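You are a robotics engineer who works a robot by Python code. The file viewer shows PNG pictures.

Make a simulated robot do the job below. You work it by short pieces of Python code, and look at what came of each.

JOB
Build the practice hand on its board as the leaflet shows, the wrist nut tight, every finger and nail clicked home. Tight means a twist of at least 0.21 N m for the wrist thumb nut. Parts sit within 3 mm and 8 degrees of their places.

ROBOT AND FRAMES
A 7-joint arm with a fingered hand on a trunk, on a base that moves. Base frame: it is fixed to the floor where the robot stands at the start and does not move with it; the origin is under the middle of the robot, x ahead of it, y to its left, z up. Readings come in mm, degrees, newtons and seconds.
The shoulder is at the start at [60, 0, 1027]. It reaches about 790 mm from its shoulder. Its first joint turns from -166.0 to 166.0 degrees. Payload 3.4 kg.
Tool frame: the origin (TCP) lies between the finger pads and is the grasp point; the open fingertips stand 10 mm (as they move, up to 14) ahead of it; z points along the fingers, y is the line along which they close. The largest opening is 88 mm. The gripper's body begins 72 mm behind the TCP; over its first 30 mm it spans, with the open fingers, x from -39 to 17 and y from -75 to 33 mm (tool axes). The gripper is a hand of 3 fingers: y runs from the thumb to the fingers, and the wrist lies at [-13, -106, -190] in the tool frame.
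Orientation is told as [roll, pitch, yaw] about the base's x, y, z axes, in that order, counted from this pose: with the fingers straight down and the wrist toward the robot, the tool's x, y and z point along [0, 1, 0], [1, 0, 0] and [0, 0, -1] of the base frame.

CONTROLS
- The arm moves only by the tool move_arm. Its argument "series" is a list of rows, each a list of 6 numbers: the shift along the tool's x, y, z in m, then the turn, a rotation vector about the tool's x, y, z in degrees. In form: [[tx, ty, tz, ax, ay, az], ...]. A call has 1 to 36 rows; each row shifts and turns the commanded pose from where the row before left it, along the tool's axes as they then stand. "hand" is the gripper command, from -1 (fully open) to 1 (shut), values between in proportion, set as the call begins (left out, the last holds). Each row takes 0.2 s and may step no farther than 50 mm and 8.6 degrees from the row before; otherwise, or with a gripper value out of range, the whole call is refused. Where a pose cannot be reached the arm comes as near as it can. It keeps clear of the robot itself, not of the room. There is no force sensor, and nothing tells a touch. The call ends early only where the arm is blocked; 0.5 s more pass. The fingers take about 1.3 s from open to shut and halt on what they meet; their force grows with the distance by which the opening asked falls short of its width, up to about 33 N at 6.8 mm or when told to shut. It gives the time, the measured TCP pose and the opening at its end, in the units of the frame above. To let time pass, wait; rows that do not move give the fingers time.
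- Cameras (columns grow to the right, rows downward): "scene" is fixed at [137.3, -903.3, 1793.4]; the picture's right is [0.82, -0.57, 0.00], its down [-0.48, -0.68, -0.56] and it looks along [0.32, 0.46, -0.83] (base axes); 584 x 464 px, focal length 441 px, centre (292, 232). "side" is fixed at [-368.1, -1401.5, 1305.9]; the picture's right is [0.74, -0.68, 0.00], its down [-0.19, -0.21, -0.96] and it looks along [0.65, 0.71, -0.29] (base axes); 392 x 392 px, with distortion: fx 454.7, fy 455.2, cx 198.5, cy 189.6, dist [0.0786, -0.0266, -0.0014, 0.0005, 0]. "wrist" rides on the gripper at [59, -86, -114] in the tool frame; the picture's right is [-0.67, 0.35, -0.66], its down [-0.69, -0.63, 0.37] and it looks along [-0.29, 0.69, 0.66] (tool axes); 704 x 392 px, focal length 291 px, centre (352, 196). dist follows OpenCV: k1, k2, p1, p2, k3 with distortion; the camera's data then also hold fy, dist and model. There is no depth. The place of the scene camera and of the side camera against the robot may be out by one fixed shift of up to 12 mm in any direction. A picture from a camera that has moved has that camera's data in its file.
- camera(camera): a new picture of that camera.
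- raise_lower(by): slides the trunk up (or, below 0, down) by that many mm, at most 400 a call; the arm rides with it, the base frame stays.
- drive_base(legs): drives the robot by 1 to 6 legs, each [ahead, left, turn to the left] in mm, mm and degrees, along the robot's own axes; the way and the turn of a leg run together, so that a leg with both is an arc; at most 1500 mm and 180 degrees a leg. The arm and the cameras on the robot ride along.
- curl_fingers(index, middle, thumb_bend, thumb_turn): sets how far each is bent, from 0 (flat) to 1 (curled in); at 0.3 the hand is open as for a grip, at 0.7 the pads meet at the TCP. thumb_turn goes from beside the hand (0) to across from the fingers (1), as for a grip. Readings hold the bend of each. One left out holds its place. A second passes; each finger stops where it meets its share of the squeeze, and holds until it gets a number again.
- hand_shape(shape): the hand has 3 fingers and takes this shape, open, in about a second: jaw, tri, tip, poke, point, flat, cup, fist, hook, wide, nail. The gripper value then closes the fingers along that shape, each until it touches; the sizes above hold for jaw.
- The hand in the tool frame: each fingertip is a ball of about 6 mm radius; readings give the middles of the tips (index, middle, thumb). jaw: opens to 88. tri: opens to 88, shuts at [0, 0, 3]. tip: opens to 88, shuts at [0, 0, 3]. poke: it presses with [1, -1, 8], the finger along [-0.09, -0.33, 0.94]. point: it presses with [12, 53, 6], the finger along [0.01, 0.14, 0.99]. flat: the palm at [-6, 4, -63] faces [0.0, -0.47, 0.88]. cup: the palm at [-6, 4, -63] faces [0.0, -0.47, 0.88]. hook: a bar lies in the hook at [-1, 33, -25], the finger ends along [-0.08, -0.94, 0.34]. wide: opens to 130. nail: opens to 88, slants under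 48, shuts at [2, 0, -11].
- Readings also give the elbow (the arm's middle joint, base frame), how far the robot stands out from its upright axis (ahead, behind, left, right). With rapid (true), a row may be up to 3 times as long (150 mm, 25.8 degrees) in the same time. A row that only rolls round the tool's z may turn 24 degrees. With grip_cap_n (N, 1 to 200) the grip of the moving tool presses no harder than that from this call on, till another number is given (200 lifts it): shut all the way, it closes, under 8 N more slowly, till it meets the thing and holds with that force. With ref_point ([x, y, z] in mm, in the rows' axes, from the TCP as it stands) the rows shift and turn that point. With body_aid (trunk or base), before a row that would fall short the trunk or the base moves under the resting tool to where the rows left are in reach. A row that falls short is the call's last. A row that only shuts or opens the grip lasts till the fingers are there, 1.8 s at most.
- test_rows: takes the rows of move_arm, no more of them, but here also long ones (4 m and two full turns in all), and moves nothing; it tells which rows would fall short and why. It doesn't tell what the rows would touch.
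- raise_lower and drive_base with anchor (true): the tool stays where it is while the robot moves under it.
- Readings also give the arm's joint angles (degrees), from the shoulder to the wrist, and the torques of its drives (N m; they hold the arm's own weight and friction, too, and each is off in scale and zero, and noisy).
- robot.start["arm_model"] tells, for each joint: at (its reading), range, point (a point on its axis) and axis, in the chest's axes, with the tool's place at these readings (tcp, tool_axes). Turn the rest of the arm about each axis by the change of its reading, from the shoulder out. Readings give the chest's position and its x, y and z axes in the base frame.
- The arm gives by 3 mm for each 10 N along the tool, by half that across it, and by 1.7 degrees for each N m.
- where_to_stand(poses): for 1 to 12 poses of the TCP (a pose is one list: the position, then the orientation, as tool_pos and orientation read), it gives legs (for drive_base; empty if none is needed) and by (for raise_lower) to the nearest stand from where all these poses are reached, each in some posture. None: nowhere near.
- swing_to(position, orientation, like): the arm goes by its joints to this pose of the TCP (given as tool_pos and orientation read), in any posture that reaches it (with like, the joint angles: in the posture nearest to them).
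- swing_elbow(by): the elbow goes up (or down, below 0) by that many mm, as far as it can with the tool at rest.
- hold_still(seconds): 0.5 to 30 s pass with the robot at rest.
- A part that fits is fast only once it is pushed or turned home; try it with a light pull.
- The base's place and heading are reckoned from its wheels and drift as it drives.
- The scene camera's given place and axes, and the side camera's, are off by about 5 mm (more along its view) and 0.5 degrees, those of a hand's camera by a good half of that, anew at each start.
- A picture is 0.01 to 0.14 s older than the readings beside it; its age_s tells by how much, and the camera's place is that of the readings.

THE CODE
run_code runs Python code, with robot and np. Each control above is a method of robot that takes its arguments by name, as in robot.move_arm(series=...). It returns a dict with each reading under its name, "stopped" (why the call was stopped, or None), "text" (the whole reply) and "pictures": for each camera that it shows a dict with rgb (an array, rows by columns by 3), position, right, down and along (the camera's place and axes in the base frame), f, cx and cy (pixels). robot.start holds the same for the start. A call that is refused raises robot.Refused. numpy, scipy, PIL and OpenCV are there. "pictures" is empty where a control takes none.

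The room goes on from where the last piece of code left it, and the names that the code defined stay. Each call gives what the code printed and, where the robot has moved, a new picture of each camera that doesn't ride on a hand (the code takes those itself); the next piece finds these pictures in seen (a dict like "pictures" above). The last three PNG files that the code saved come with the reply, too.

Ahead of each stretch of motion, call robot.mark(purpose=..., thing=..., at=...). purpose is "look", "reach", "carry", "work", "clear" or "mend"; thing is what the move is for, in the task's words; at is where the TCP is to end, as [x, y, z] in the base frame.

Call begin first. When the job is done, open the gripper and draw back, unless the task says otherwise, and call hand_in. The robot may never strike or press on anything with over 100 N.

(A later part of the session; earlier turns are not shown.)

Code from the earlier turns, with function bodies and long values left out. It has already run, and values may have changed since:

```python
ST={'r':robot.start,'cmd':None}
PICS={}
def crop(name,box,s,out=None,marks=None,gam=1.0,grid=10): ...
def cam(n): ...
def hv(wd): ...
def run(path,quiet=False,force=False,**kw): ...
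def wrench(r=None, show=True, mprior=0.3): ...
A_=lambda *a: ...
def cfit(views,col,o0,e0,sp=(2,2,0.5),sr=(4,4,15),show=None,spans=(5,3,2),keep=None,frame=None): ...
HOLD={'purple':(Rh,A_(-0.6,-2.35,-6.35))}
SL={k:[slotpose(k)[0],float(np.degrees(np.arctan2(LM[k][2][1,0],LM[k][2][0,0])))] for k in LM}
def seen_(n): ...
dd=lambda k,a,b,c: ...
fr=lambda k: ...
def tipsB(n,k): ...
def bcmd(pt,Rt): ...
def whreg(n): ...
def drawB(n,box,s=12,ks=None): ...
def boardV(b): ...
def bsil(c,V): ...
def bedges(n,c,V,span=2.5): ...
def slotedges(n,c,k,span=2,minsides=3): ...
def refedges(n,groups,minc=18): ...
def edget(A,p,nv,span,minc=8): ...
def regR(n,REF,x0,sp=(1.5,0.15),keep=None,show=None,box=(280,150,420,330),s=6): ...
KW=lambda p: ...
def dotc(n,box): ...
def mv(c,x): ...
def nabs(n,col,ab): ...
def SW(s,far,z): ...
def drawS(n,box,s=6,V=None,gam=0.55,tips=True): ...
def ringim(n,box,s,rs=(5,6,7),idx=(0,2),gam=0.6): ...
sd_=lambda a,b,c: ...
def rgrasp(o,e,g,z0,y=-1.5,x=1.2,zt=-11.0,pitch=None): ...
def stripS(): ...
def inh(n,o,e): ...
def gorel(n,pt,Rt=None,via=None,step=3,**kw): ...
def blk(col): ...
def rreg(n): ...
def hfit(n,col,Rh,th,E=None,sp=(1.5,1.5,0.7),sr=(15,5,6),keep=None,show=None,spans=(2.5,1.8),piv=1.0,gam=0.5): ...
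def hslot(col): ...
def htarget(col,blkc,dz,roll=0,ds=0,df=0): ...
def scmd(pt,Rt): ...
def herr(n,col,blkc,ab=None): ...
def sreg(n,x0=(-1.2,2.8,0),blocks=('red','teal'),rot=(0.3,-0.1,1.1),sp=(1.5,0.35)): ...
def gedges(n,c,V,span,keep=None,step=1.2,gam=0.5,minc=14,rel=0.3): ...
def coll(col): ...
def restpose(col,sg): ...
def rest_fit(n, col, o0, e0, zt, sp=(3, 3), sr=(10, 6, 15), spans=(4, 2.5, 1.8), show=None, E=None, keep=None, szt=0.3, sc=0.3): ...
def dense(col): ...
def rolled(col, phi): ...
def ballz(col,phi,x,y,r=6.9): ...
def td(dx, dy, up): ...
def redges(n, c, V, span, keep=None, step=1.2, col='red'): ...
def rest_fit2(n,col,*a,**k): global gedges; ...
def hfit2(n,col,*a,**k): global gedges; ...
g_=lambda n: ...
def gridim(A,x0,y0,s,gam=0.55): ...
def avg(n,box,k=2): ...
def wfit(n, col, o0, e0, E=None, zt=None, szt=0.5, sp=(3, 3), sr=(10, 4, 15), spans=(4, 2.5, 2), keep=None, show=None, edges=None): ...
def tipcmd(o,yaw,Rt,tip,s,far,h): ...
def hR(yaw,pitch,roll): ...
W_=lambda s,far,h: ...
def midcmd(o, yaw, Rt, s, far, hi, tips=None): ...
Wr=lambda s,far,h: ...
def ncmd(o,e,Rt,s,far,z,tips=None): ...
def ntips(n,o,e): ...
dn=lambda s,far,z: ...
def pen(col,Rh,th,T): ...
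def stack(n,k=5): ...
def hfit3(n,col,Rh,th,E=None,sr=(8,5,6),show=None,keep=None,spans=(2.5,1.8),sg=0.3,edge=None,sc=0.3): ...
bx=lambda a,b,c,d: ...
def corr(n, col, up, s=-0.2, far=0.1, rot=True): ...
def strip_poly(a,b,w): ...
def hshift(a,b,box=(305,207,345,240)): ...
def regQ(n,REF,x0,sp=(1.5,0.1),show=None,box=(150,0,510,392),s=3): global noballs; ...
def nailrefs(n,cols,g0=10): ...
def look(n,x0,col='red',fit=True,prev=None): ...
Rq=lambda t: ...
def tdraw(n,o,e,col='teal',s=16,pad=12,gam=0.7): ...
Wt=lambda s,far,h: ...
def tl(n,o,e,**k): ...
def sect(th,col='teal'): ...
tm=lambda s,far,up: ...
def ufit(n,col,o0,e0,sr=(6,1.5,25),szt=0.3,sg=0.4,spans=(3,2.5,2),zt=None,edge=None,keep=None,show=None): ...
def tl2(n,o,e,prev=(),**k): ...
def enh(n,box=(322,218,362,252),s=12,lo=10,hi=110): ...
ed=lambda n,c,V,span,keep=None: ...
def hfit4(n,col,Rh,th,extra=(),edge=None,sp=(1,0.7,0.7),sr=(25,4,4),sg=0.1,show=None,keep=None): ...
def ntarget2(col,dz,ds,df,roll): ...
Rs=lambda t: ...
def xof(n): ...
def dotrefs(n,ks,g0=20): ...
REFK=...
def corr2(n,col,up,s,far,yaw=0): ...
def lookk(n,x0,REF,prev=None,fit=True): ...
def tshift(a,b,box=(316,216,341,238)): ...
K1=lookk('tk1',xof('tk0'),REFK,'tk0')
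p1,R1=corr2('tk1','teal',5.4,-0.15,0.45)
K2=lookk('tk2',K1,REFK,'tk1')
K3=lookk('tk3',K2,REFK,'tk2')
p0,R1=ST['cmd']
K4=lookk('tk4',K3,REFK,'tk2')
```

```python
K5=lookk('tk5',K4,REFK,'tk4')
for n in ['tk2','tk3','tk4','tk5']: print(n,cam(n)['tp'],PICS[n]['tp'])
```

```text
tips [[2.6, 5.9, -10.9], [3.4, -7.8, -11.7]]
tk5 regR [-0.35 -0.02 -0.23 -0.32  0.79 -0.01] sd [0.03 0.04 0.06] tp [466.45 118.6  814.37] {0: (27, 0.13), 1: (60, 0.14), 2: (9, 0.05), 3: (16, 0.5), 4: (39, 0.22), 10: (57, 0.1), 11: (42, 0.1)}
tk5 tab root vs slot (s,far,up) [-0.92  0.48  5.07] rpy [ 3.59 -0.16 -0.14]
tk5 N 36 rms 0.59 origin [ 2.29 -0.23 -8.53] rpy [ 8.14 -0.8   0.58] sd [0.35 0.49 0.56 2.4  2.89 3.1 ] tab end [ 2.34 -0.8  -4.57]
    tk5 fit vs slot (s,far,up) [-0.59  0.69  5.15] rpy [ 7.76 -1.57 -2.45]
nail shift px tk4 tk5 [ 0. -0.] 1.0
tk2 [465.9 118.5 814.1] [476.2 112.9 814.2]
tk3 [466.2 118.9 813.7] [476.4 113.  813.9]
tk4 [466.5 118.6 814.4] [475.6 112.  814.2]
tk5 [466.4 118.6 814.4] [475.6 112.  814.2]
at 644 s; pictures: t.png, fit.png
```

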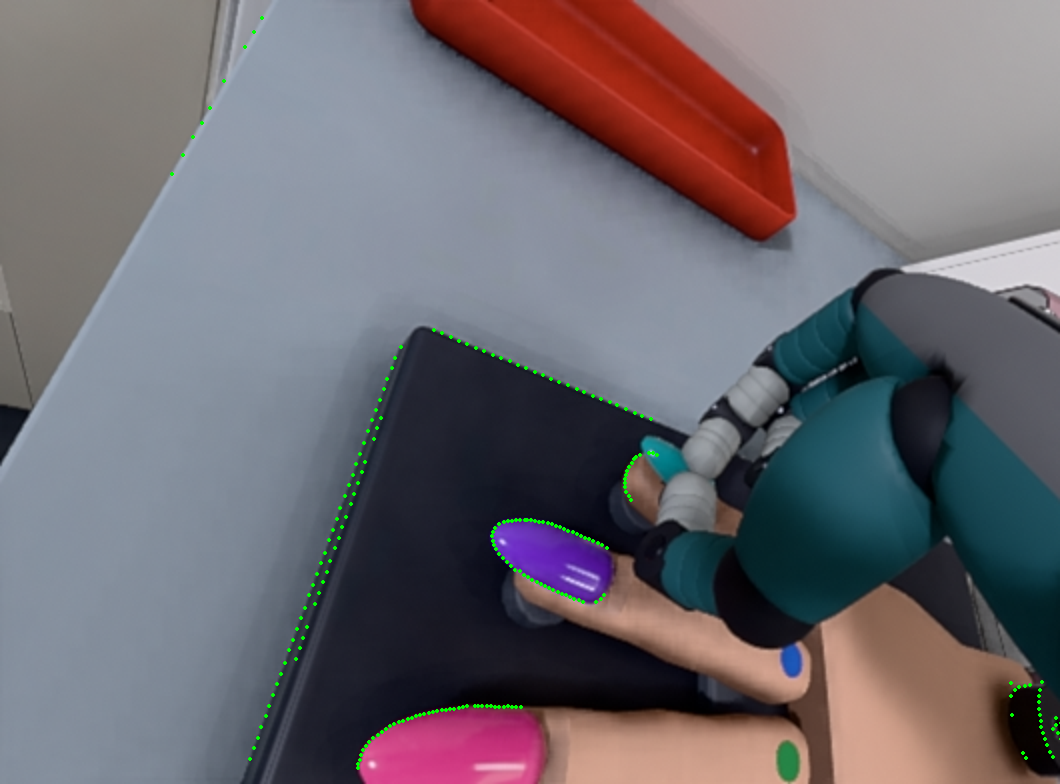

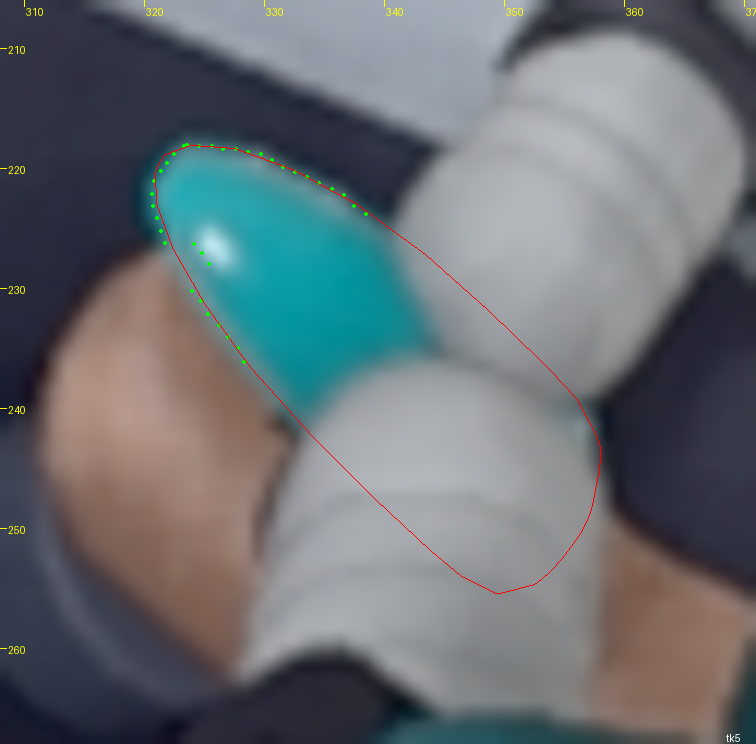

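```python
p0,R1=ST['cmd'];run([(p0+dd('k',0.8,-0.4,0),R1)])
K6=lookk('tk6',K5,REFK,'tk5');wrench()
```

```text
t 644.2 pos [475.8, 112.3, 814.9] ori [0.3, -1.0, 56.8] w 1.8 stop None | cmd [475.4 110.3 814.7] [ 0.5 -1.  56.6]
   q [93.5, -70.0, 128.9, 60.7, 69.8, 34.2, -28.5] tq [-0.6, 13.03, -4.3, -3.58, 0.1, -0.38, 0.01] chest [114.4, -450.0, 1021.7]
   tips [[2.8, 5.5, -10.0], [3.4, -7.8, -11.7]]
tk6 regR [-0.53 -0.23 -0.   -0.25  0.82  0.01] sd [0.03 0.03 0.06] tp [465.74 118.54 814.77] {0: (27, 0.13), 1: (60, 0.17), 2: (11, 0.11), 3: (13, 0.4), 4: (41, 0.24), 10: (57, 0.11), 11: (42, 0.12)}
tk6 tab root vs slot (s,far,up) [-0.33  0.11  5.47] rpy [ 3.6  -0.18 -0.14]
tk6 N 36 rms 0.18 origin [ 2.53  0.02 -8.65] rpy [5.5  0.34 0.98] sd [0.35 0.51 0.58 2.45 2.85 2.99] tab end [ 2.5  -0.36 -4.67]
    tk6 fit vs slot (s,far,up) [0.23 0.57 5.67] rpy [ 5.13 -0.45 -2.06]
nail shift px tk5 tk6 [-0.5 -0.6] 0.997
   F [-0.1 -0.4  0.2] Mz -0.08 +- 0.07 resid [-0.18  0.19 -0.17  0.4  -0.1  -0.07  0.02]
at 644 s; pictures: scene, side, t.png, fit.png
```

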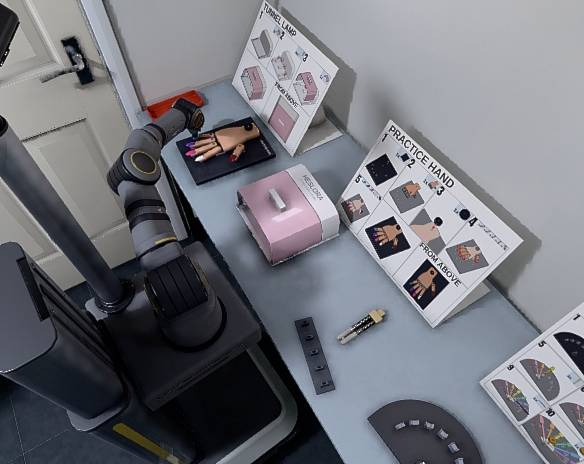

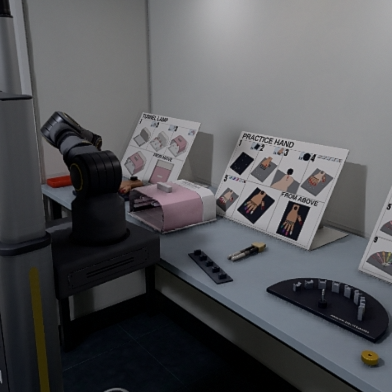

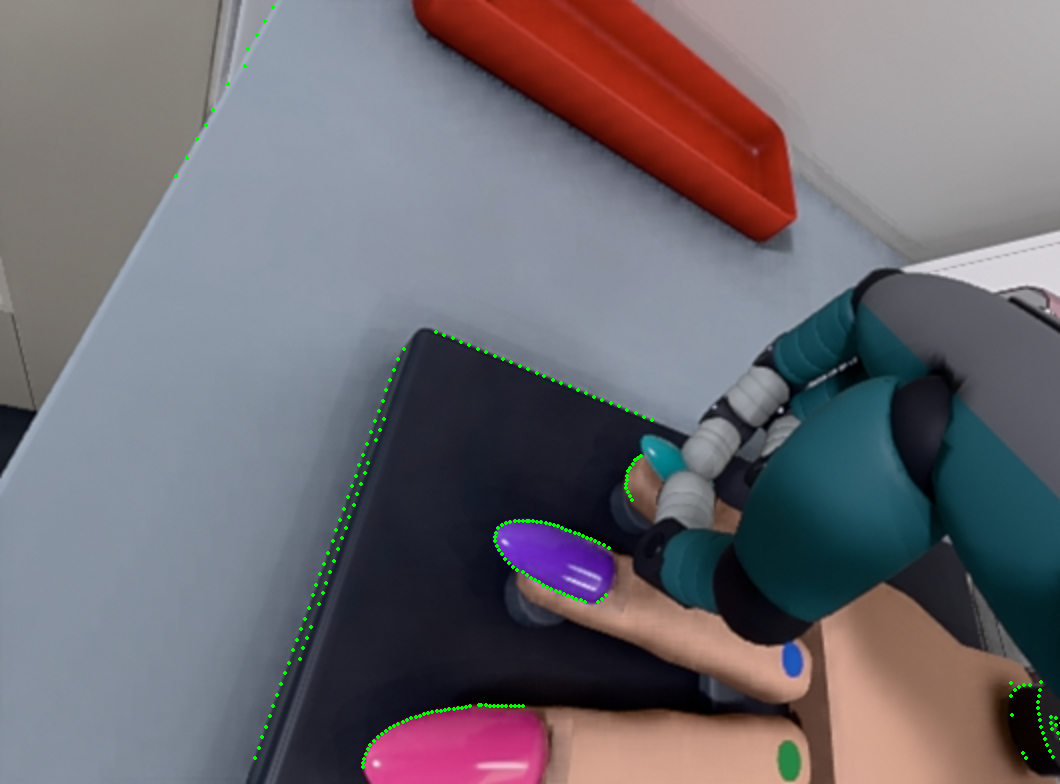

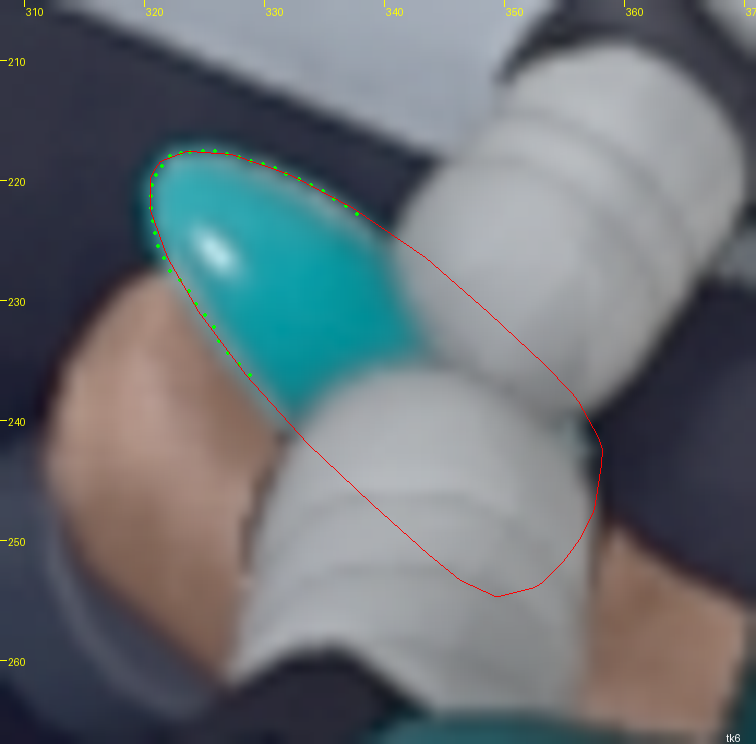

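```python
robot.mark(purpose='carry',thing='teal nail',at=(ST['cmd'][0]+dd('k',0,-0.6,-4)).round(1).tolist())
p0,R1=ST['cmd'];run([(p0+dd('k',0.0,-0.65,-0.3),R1),(p0+dd('k',0.0,-0.65,-1.2),R1),(p0+dd('k',0.0,-0.65,-2.2),R1)])
K7=lookk('tk7',K6,REFK,'tk6');wrench()
```

```text
t 645.1 pos [474.8, 111.3, 812.1] ori [0.3, -1.0, 56.8] w 1.8 stop None | cmd [475.  109.7 812.5] [ 0.5 -1.  56.6]
   q [93.5, -70.1, 129.1, 60.9, 70.0, 34.0, -28.8] tq [-0.31, 12.26, -3.83, -3.85, 0.21, -0.38, -0.05] chest [114.4, -449.9, 1021.7]
   tips [[2.8, 5.5, -10.0], [3.4, -7.8, -11.7]]
tk7 regR [-1.   -0.56  0.34 -0.26  0.83 -0.03] sd [0.03 0.04 0.06] tp [465.01 117.93 812.95] {0: (27, 0.17), 1: (60, 0.2), 2: (8, 0.11), 3: (15, 0.59), 4: (34, 0.21), 10: (57, 0.1), 11: (42, 0.09)}
tk7 tab root vs slot (s,far,up) [ 0.04 -0.77  3.65] rpy [ 3.62 -0.21 -0.17]
tk7 N 36 rms 0.23 origin [ 2.61  0.03 -8.63] rpy [7.28 0.41 0.65] sd [0.35 0.51 0.58 2.37 2.84 3.08] tab end [ 2.57 -0.48 -4.67]
    tk7 fit vs slot (s,far,up) [ 0.67 -0.28  3.85] rpy [ 6.94 -0.42 -2.42]
nail shift px tk6 tk7 [ 0.1 -0.1] 0.999
   F [ 0.8  1.1 -1.6] Mz 0.06 +- 0.07 resid [ 0.11 -0.6   0.29  0.13  0.01 -0.07 -0.04]
at 645 s; pictures: scene, side, t.png, fit.png
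```

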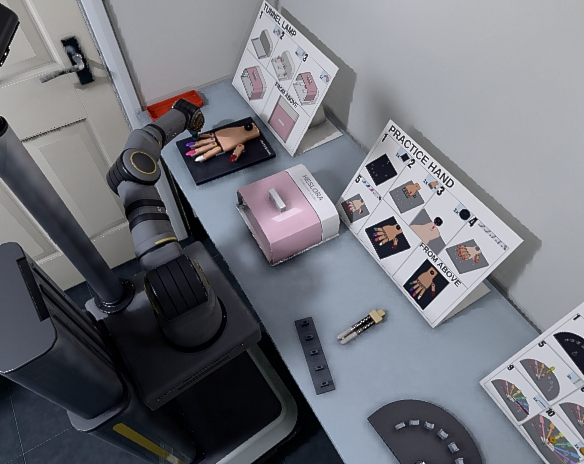

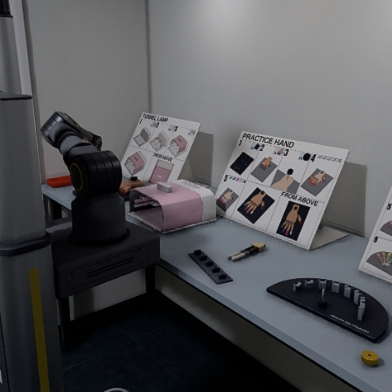

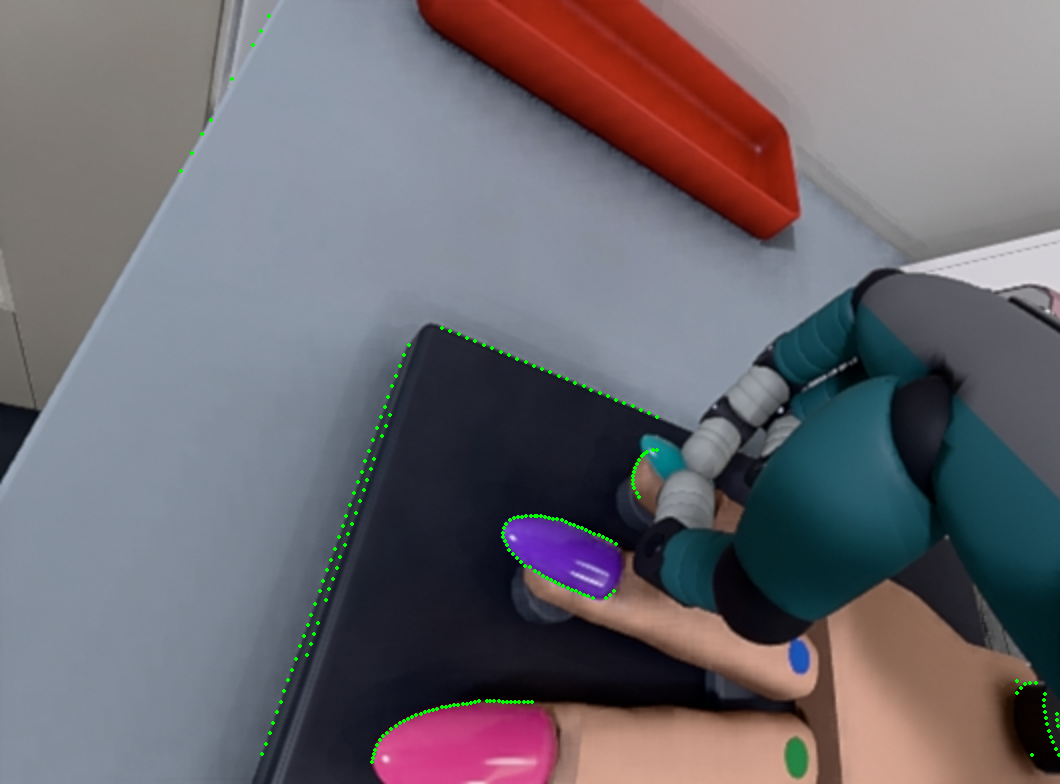

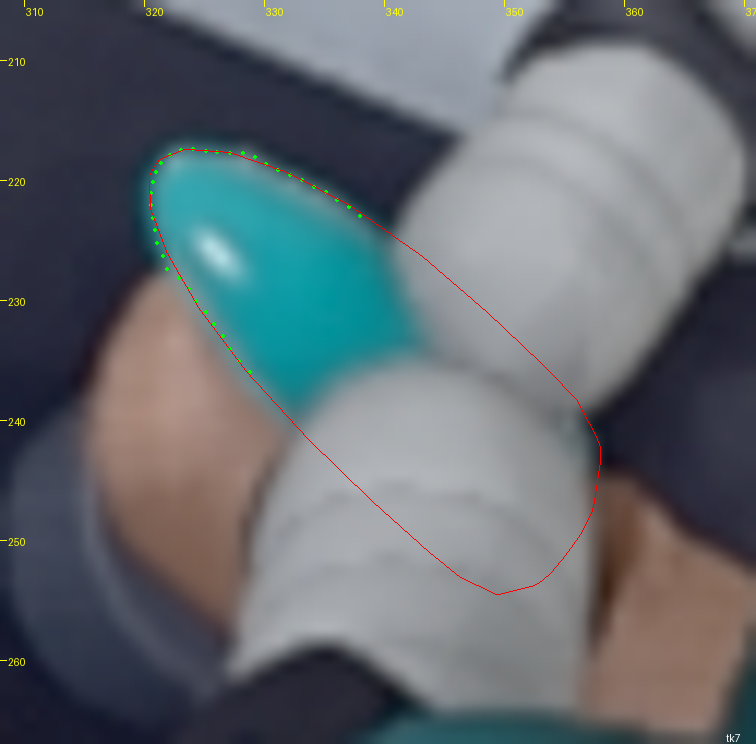

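```python
p0,R1=ST['cmd'];run([(p0+dd('k',-0.1,0.1,-0.8),R1),(p0+dd('k',-0.1,0.1,-1.6),R1)])
K8=lookk('tk8',K7,REFK,'tk7');wrench()
```

```text
t 645.8 pos [474.5, 111.3, 811.7] ori [0.3, -1.0, 56.8] w 1.9 stop None | cmd [475.2 109.7 810.9] [ 0.5 -1.  56.6]
   q [93.4, -70.1, 129.1, 61.1, 70.1, 33.8, -28.9] tq [-1.59, 11.96, -2.98, -3.63, 0.3, 0.01, 0.0] chest [114.5, -450.1, 1021.7]
   tips [[2.8, 5.5, -10.0], [3.4, -7.8, -11.7]]
tk8 regR [-0.93 -0.53 -0.03 -0.26  0.85 -0.06] sd [0.03 0.04 0.07] tp [464.72 117.93 812.18] {0: (27, 0.18), 1: (60, 0.2), 2: (8, 0.11), 3: (16, 0.54), 4: (30, 0.24), 10: (57, 0.09), 11: (42, 0.1)}
tk8 tab root vs slot (s,far,up) [ 0.31 -0.9   2.88] rpy [ 3.61 -0.23 -0.19]
tk8 N 36 rms 0.29 origin [ 2.47  0.03 -8.66] rpy [6.24 0.32 1.77] sd [0.34 0.52 0.58 2.5  2.77 2.95] tab end [ 2.43 -0.4  -4.68]
    tk8 fit vs slot (s,far,up) [ 0.8  -0.42  3.1 ] rpy [ 5.87 -0.52 -1.32]
nail shift px tk7 tk8 [0.1 0.3] 0.998
   F [-1.3  0.8 -2.1] Mz 0.01 +- 0.07 resid [-1.17 -0.9   1.14  0.34  0.1   0.32  0.01]
at 646 s; pictures: scene, side, t.png, fit.png
```

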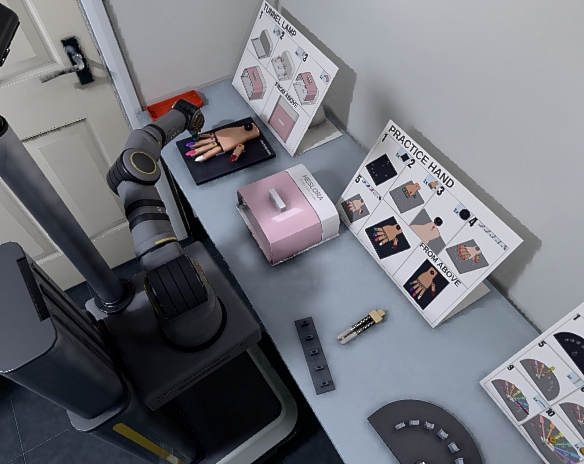

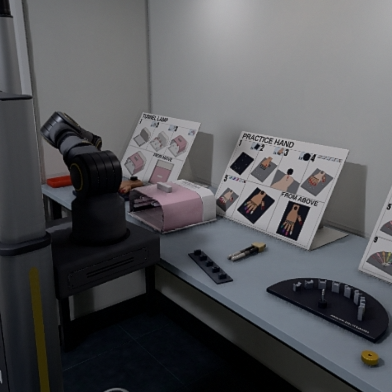

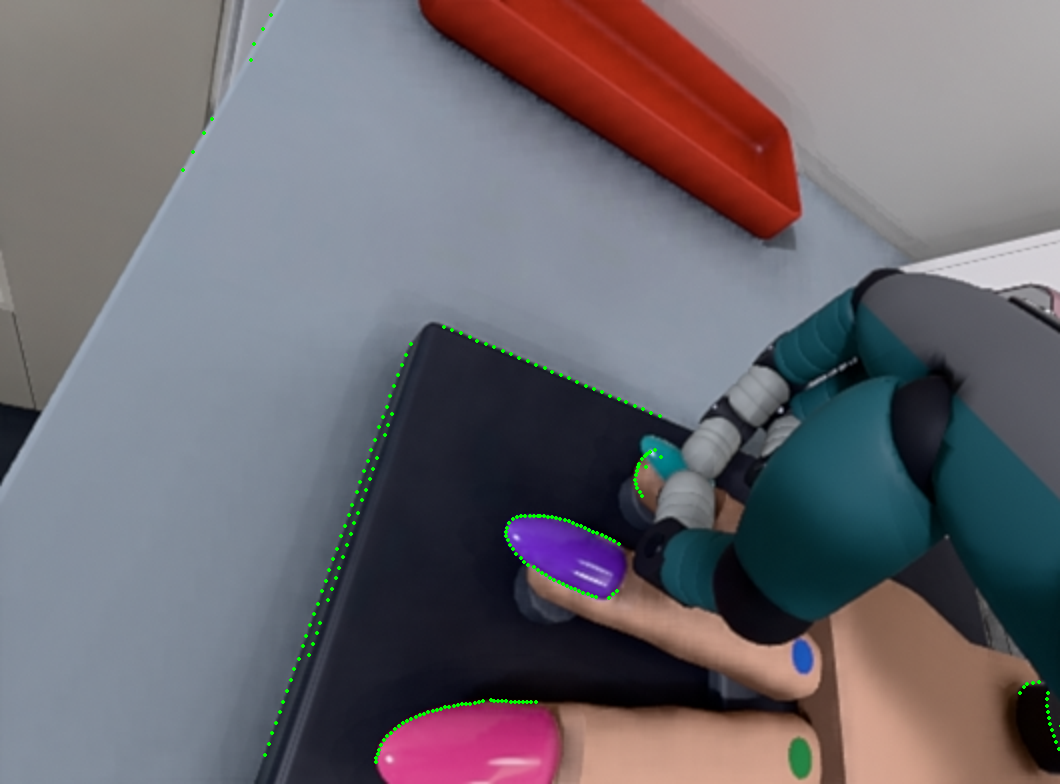

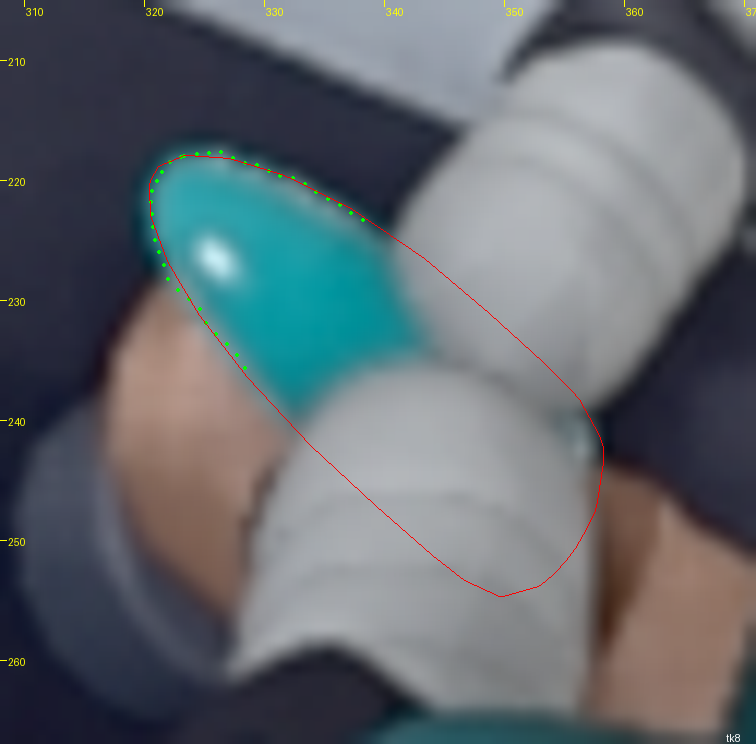

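```python
p0,R1=ST['cmd'];run([(p0+dd('k',-0.7,0.1,-0.4),R1),(p0+dd('k',-0.7,0.1,-1.2),R1)])
K9=lookk('tk9',K8,REFK,'tk8');wrench();tipsB('tk9','k')
```

```text
t 646.5 pos [473.8, 112.0, 811.2] ori [0.3, -1.1, 56.9] w 2.1 stop None | cmd [475.8 109.5 809.7] [ 0.5 -1.  56.6]
   q [93.3, -69.9, 129.3, 61.5, 70.2, 33.5, -29.2] tq [-2.46, 10.75, -1.76, -2.84, 0.18, 0.72, -0.06] chest [114.6, -450.1, 1021.7]
   tips [[2.8, 5.5, -10.0], [3.4, -7.8, -11.7]]
tk9 regR [-0.53 -0.58  0.51 -0.31  0.93 -0.12] sd [0.03 0.04 0.07] tp [464.43 117.75 811.76] {0: (27, 0.17), 1: (60, 0.2), 2: (9, 0.1), 3: (14, 0.87), 4: (29, 0.25), 10: (57, 0.13), 11: (42, 0.11)}
tk9 tab root vs slot (s,far,up) [ 0.47 -1.19  2.47] rpy [ 3.61 -0.27 -0.17]
tk9 N 35 rms 0.33 origin [ 2.45  0.3  -8.84] rpy [6.53 1.12 2.83] sd [0.36 0.57 0.64 2.64 2.81 2.86] tab end [ 2.35 -0.15 -4.87]
    tk9 fit vs slot (s,far,up) [ 0.92 -0.44  2.87] rpy [ 6.14  0.25 -0.25]
nail shift px tk8 tk9 [ 0.2 -0.1] 0.998
   F [-3.7 -1.  -3.7] Mz 0.06 +- 0.07 resid [-2.04 -2.11  2.34  1.14 -0.02  1.04 -0.05]
tk9 tips (s,far,up) [[1.0, 4.8, 4.1], [2.3, -8.5, 5.7]]
at 647 s; pictures: scene, side, t.png, fit.png
```

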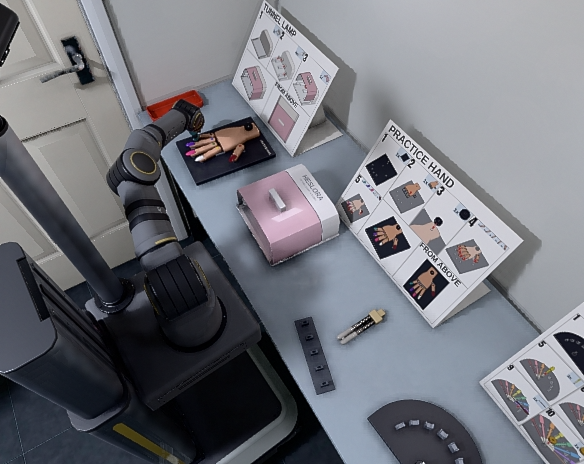

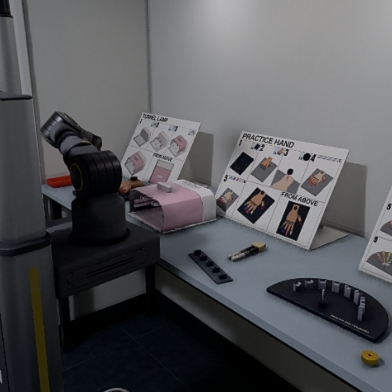

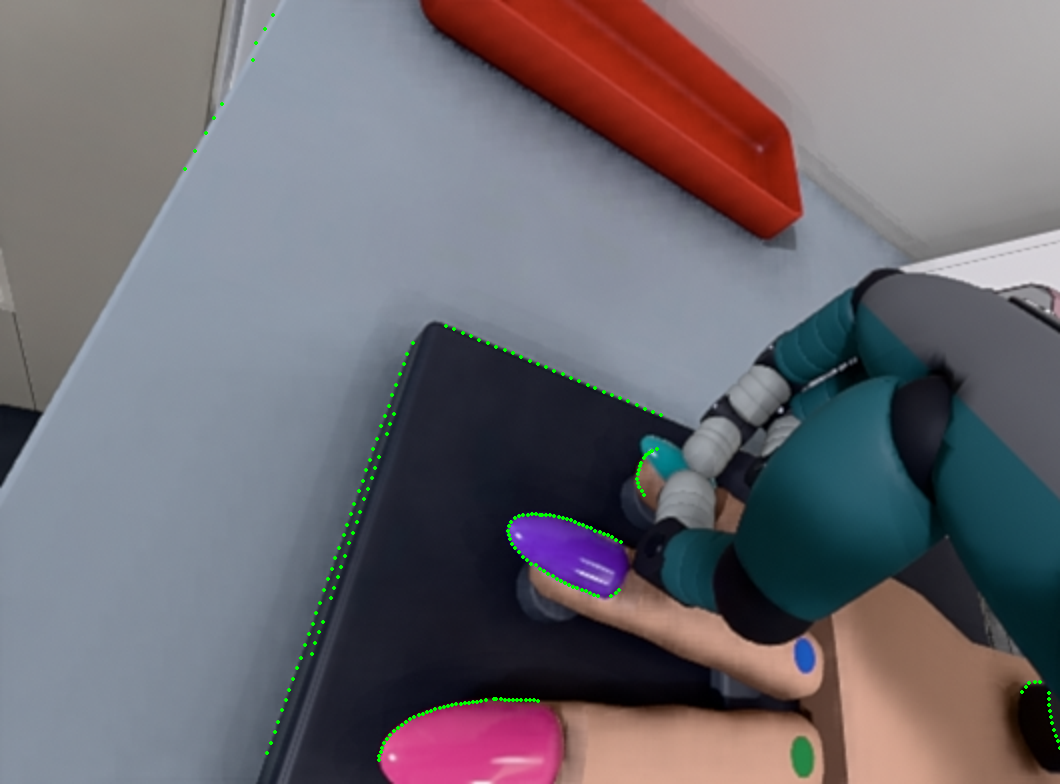

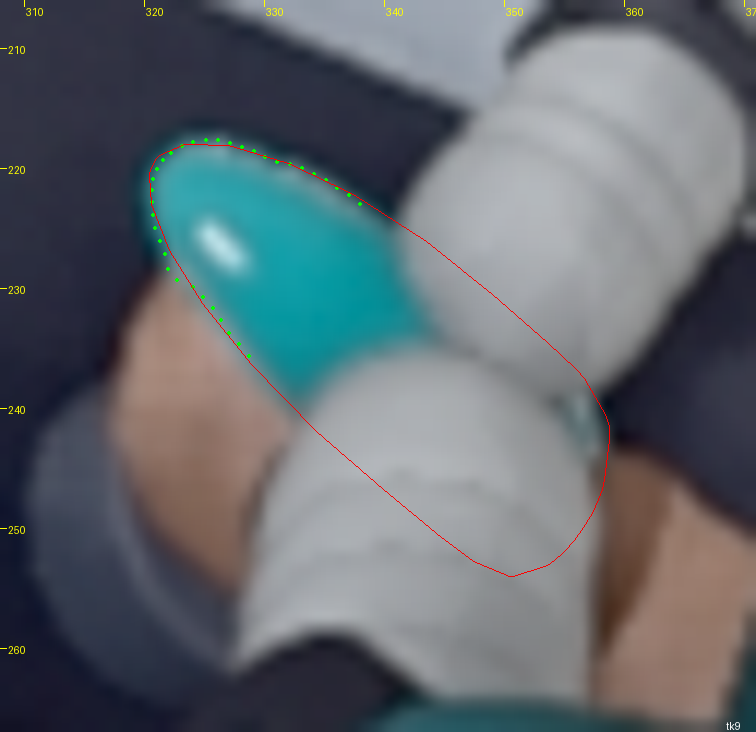

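```python
robot.mark(purpose='clear',thing='teal nail',at=(ST['cmd'][0]+A_(0,0,13)).round(1).tolist())
p0,R1=ST['cmd'];run([(p0+dd('k',0,0,0.8),R1),(p0+dd('k',0.1,-0.1,1.3),R1),(p0+dd('k',0.2,-0.3,1.6),R1)],hand=hv(17),grip_cap_n=20)
K10=lookk('tk10',K9,REFK,fit=False);tipsB('tk10','k');wrench()
ok_,ek_=cfit(['tk10'],'teal',SL['k'][0]+[0,0,0.5],A_(SL['k'][1],0,0),sp=(0.5,0.5,1.5),sr=(5,5,8),frame=fr('k'))
crop('tk10',(295,195,385,285),9,gam=0.8).save('fit.png')
```

```text
t 648.5 pos [472.0, 112.3, 812.7] ori [0.2, -0.9, 56.8] w 19.1 stop None | cmd [475.5 109.3 811.3] [ 0.5 -1.  56.6]
   q [93.2, -70.1, 129.0, 61.1, 69.9, 34.0, -28.5] tq [0.72, 10.0, -4.07, -2.18, -0.4, 0.1, -0.11] chest [114.1, -450.0, 1021.7]
   tips [[2.2, 14.8, -9.6], [2.0, -16.1, -11.3]]
tk10 regR [-0.13 -0.93 -0.04 -0.44  1.01 -0.13] sd [0.03 0.04 0.07] tp [463.24 118.02 812.56] {0: (27, 0.23), 1: (60, 0.21), 2: (7, 0.07), 3: (12, 0.55), 4: (31, 0.2), 10: (55, 0.1), 11: (42, 0.07)}
tk10 tab root vs slot (s,far,up) [ 1.66 -1.45  3.27] rpy [ 3.91 -0.27 -0.29]
tk10 tips (s,far,up) [[1.0, 13.8, 4.4], [2.5, -17.1, 6.1]]
   F [ 0.7 -2.7 -3.4] Mz -0.03 +- 0.07 resid [ 1.14 -2.89  0.07  1.77 -0.6   0.41 -0.1 ]
['tk10'] teal o [463.49 119.91 818.01] [0.45 0.67 0.24] ypr [154.51  -2.28   4.92] sd [0.44 0.26 0.54 1.53 1.55 2.42] grow -0.12 [(76, 0.5)]
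at 649 s; pictures: scene, side, t.png, fit.png
```

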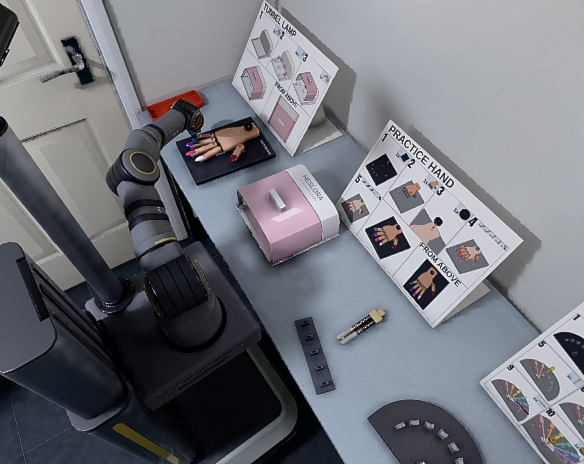

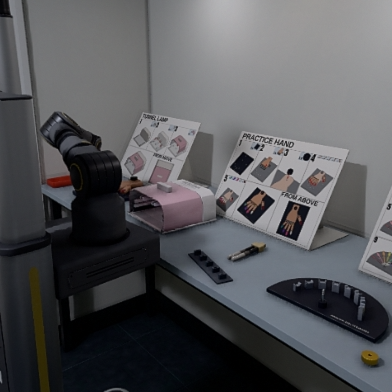

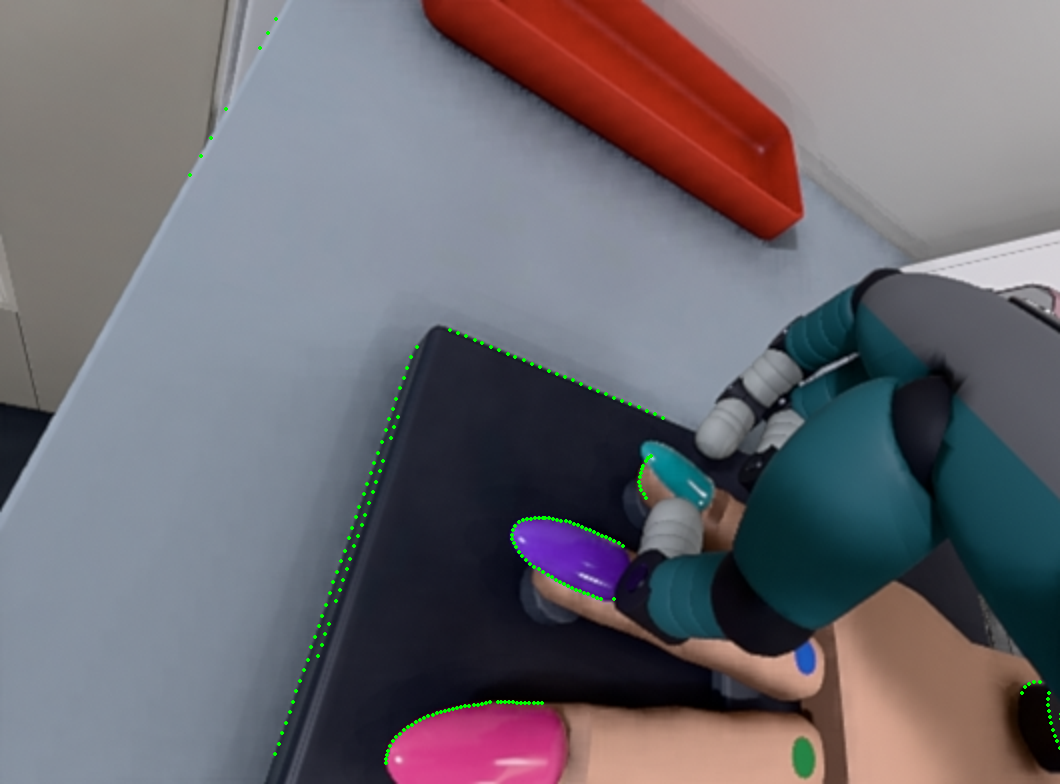

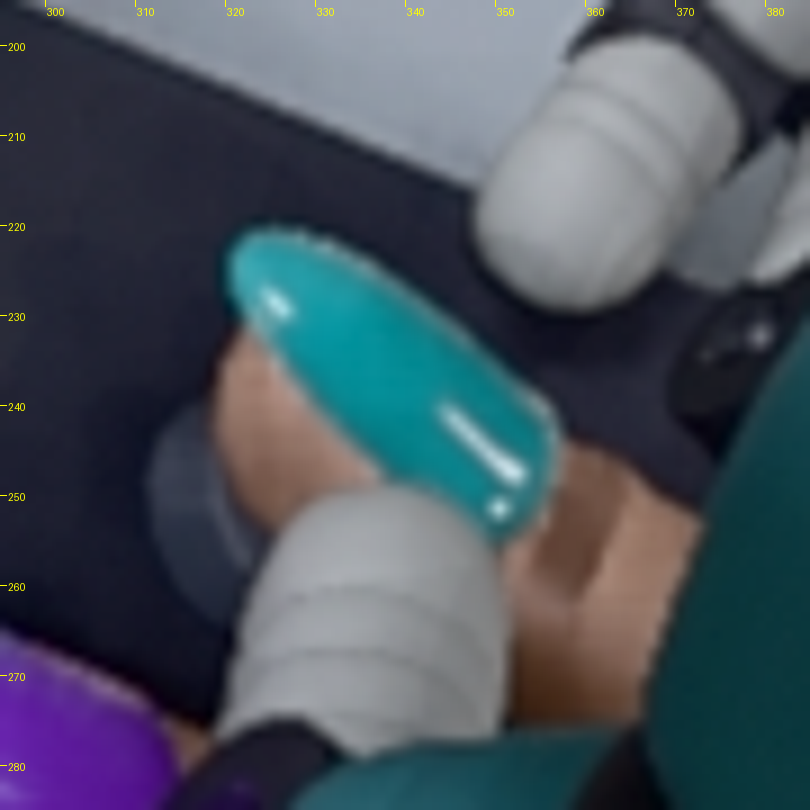

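```python
p0,R1=ST['cmd'];run([(p0+dd('k',0,0.2,2.5),R1),(p0+dd('k',0,0.8,6),R1),(p0+dd('k',0,2,9),R1)],quiet=True)
robot.mark(purpose='work',thing='teal nail',at=(p0+dd('k',-0.3,8,-4)).round(1).tolist())
run([(p0+dd('k',0,4,9.5),R1),(p0+dd('k',-0.2,6.5,9.3),R1),(p0+dd('k',-0.3,8,8.5),R1),(p0+dd('k',-0.3,8,7),R1)],hand=hv(2.5))
K11=lookk('tk11',K9,REFK,fit=False);tipsB('tk11','k');wrench()
ok1,ek1=cfit(['tk11'],'teal',ok_,ek_,sp=(0.5,0.5,1.5),sr=(5,5,8),frame=fr('k'))
cfit(['tk11'],'purple',SL['b'][0],A_(SL['b'][1],0,0),sp=(0.5,0.5,1.0),sr=(5,3,8),frame=fr('b'))
cfit(['tk0'],'purple',SL['b'][0],A_(SL['b'][1],0,0),sp=(0.5,0.5,1.0),sr=(5,3,8),frame=fr('b'))
crop('tk11',(285,205,385,295),8,gam=0.8).save('fit.png')
```

```text
t 650.8 pos [477.9, 118.3, 817.9] ori [0.2, -1.0, 56.8] w 3.6 stop None | cmd [479.8 116.1 818.3] [ 0.5 -1.  56.6]
   q [94.5, -71.4, 127.8, 57.2, 68.9, 35.8, -26.0] tq [-0.27, 12.98, -4.01, -3.69, 0.15, -0.37, -0.03] chest [114.4, -450.0, 1021.7]
   tips [[3.0, 4.8, -10.6], [2.1, -8.2, -12.1]]
tk11 regR [-0.44 -0.5   0.27 -0.27  0.83  0.  ] sd [0.03 0.04 0.06] tp [468.19 124.64 818.45] {0: (27, 0.1), 1: (58, 0.08), 2: (10, 0.12), 3: (16, 0.35), 4: (47, 0.19), 10: (57, 0.16), 11: (32, 0.55)}
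tk11 tab root vs slot (s,far,up) [0.27 6.66 9.15] rpy [ 3.66 -0.13 -0.14]
tk11 tips (s,far,up) [[1.0, 11.9, 11.3], [0.8, -1.1, 12.8]]
   F [ 0.4  0.1 -0.4] Mz 0.01 +- 0.07 resid [ 0.15 -0.05  0.03  0.22 -0.05 -0.05 -0.02]
['tk11'] teal o [463.61 119.73 817.99] [0.26 0.58 0.22] ypr [154.98  -2.69   5.79] sd [0.43 0.35 0.66 2.63 3.09 2.51] grow 0.01 [(47, 0.28)]
['tk11'] purple o [437.39  96.2  818.97] [-0.02  0.29  1.18] ypr [165.01   2.13   1.81] sd [0.32 0.12 0.67 0.51 1.15 1.4 ] grow 0.04 [(150, 0.35)]
['tk0'] purple o [437.27  96.32 818.95] [0.13 0.37 1.16] ypr [165.22   1.95   2.11] sd [0.33 0.14 0.7  0.59 1.25 1.49] grow 0.07 [(139, 0.37)]
at 651 s; pictures: scene, side, t.png, fit.png
```

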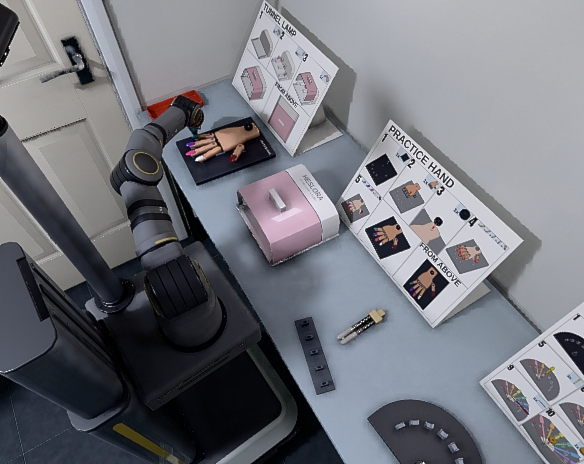

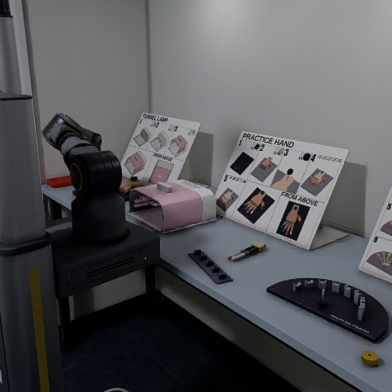

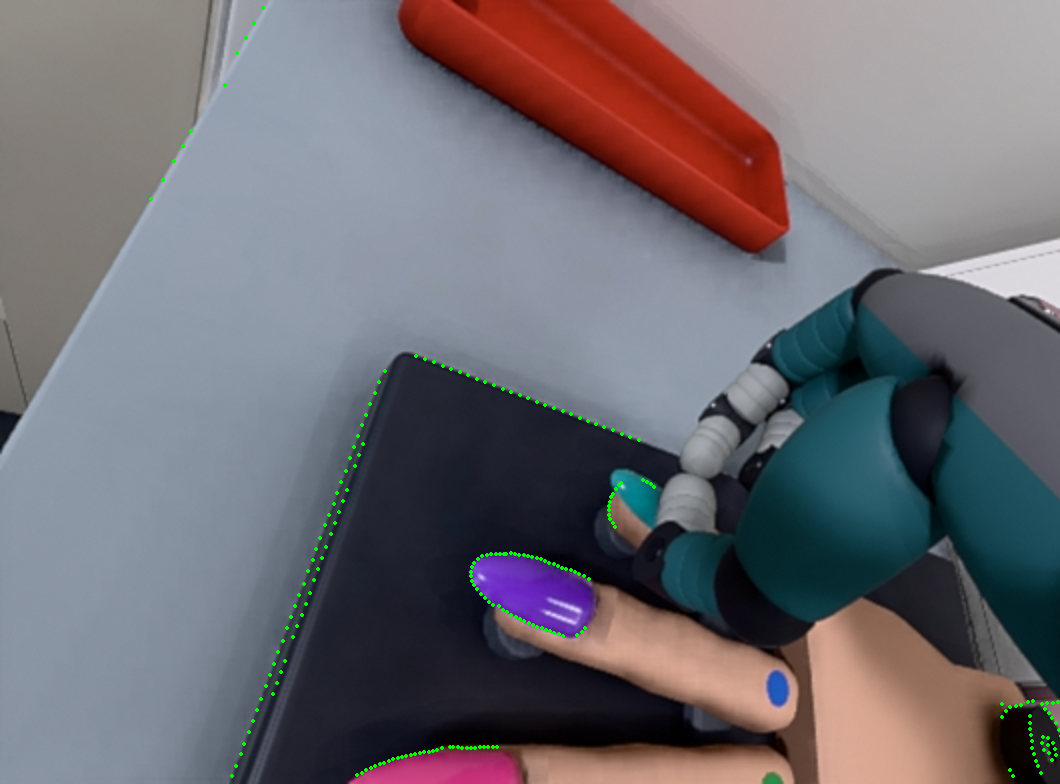

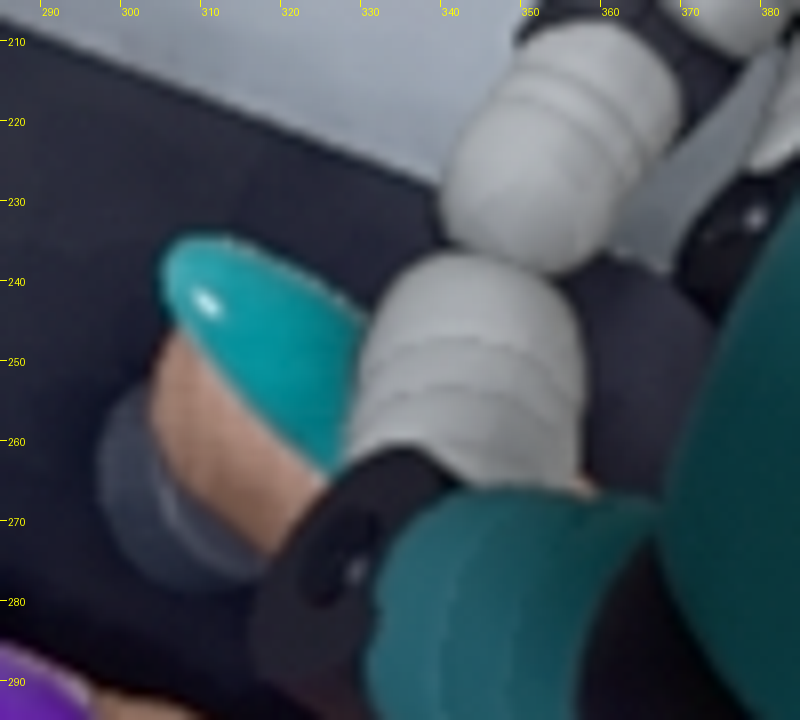

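```python
p0,R1=ST['cmd'];PR0=p0+dd('k',0.4,-0.3,0)
run([(PR0+[0,0,-z],R1) for z in (2.2,4,5.8,7.3)])
K12=lookk('tk12',K11,REFK,fit=False);tipsB('tk12','k');w=wrench()
cfit(['tk12'],'teal',ok1,ek1,sp=(0.5,0.5,1.5),sr=(5,5,8),frame=fr('k'))
crop('tk12',(285,205,385,295),8,gam=0.8).save('fit.png')
```

```text
t 652.2 pos [477.5, 116.7, 815.4] ori [0.2, -1.1, 56.7] w 3.5 stop None | cmd [479.3 116.  811. ] [ 0.5 -1.  56.6]
   q [94.4, -71.8, 128.1, 57.3, 69.2, 35.3, -26.2] tq [-0.74, 9.3, -2.24, -3.22, 0.15, 0.09, 0.0] chest [113.5, -451.8, 1022.6]
   tips [[2.7, 7.3, -9.1], [0.6, -8.9, -11.6]]
tk12 regR [-0.84 -0.   -0.02 -0.3   0.9  -0.  ] sd [0.03 0.04 0.07] tp [467.04 124.38 815.34] {0: (27, 0.13), 1: (58, 0.16), 2: (10, 0.21), 3: (13, 0.45), 4: (45, 0.23), 10: (57, 0.15), 11: (32, 0.51)}
tk12 tab root vs slot (s,far,up) [1.18 5.89 6.04] rpy [ 3.55 -0.2  -0.17]
tk12 tips (s,far,up) [[1.5, 13.6, 6.8], [0.2, -2.7, 9.1]]
   F [ 0.3  2.3 -6.8] Mz -0.00 +- 0.07 resid [-0.32 -3.82  1.77  0.68 -0.05  0.41  0.01]
['tk12'] teal o [463.7  119.8  818.43] [0.21 0.67 0.66] ypr [155.26  -2.4    6.3 ] sd [0.43 0.35 0.63 2.68 3.01 2.4 ] grow -0.01 [(45, 0.26)]
at 652 s; pictures: scene, side, t.png, fit.png
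```

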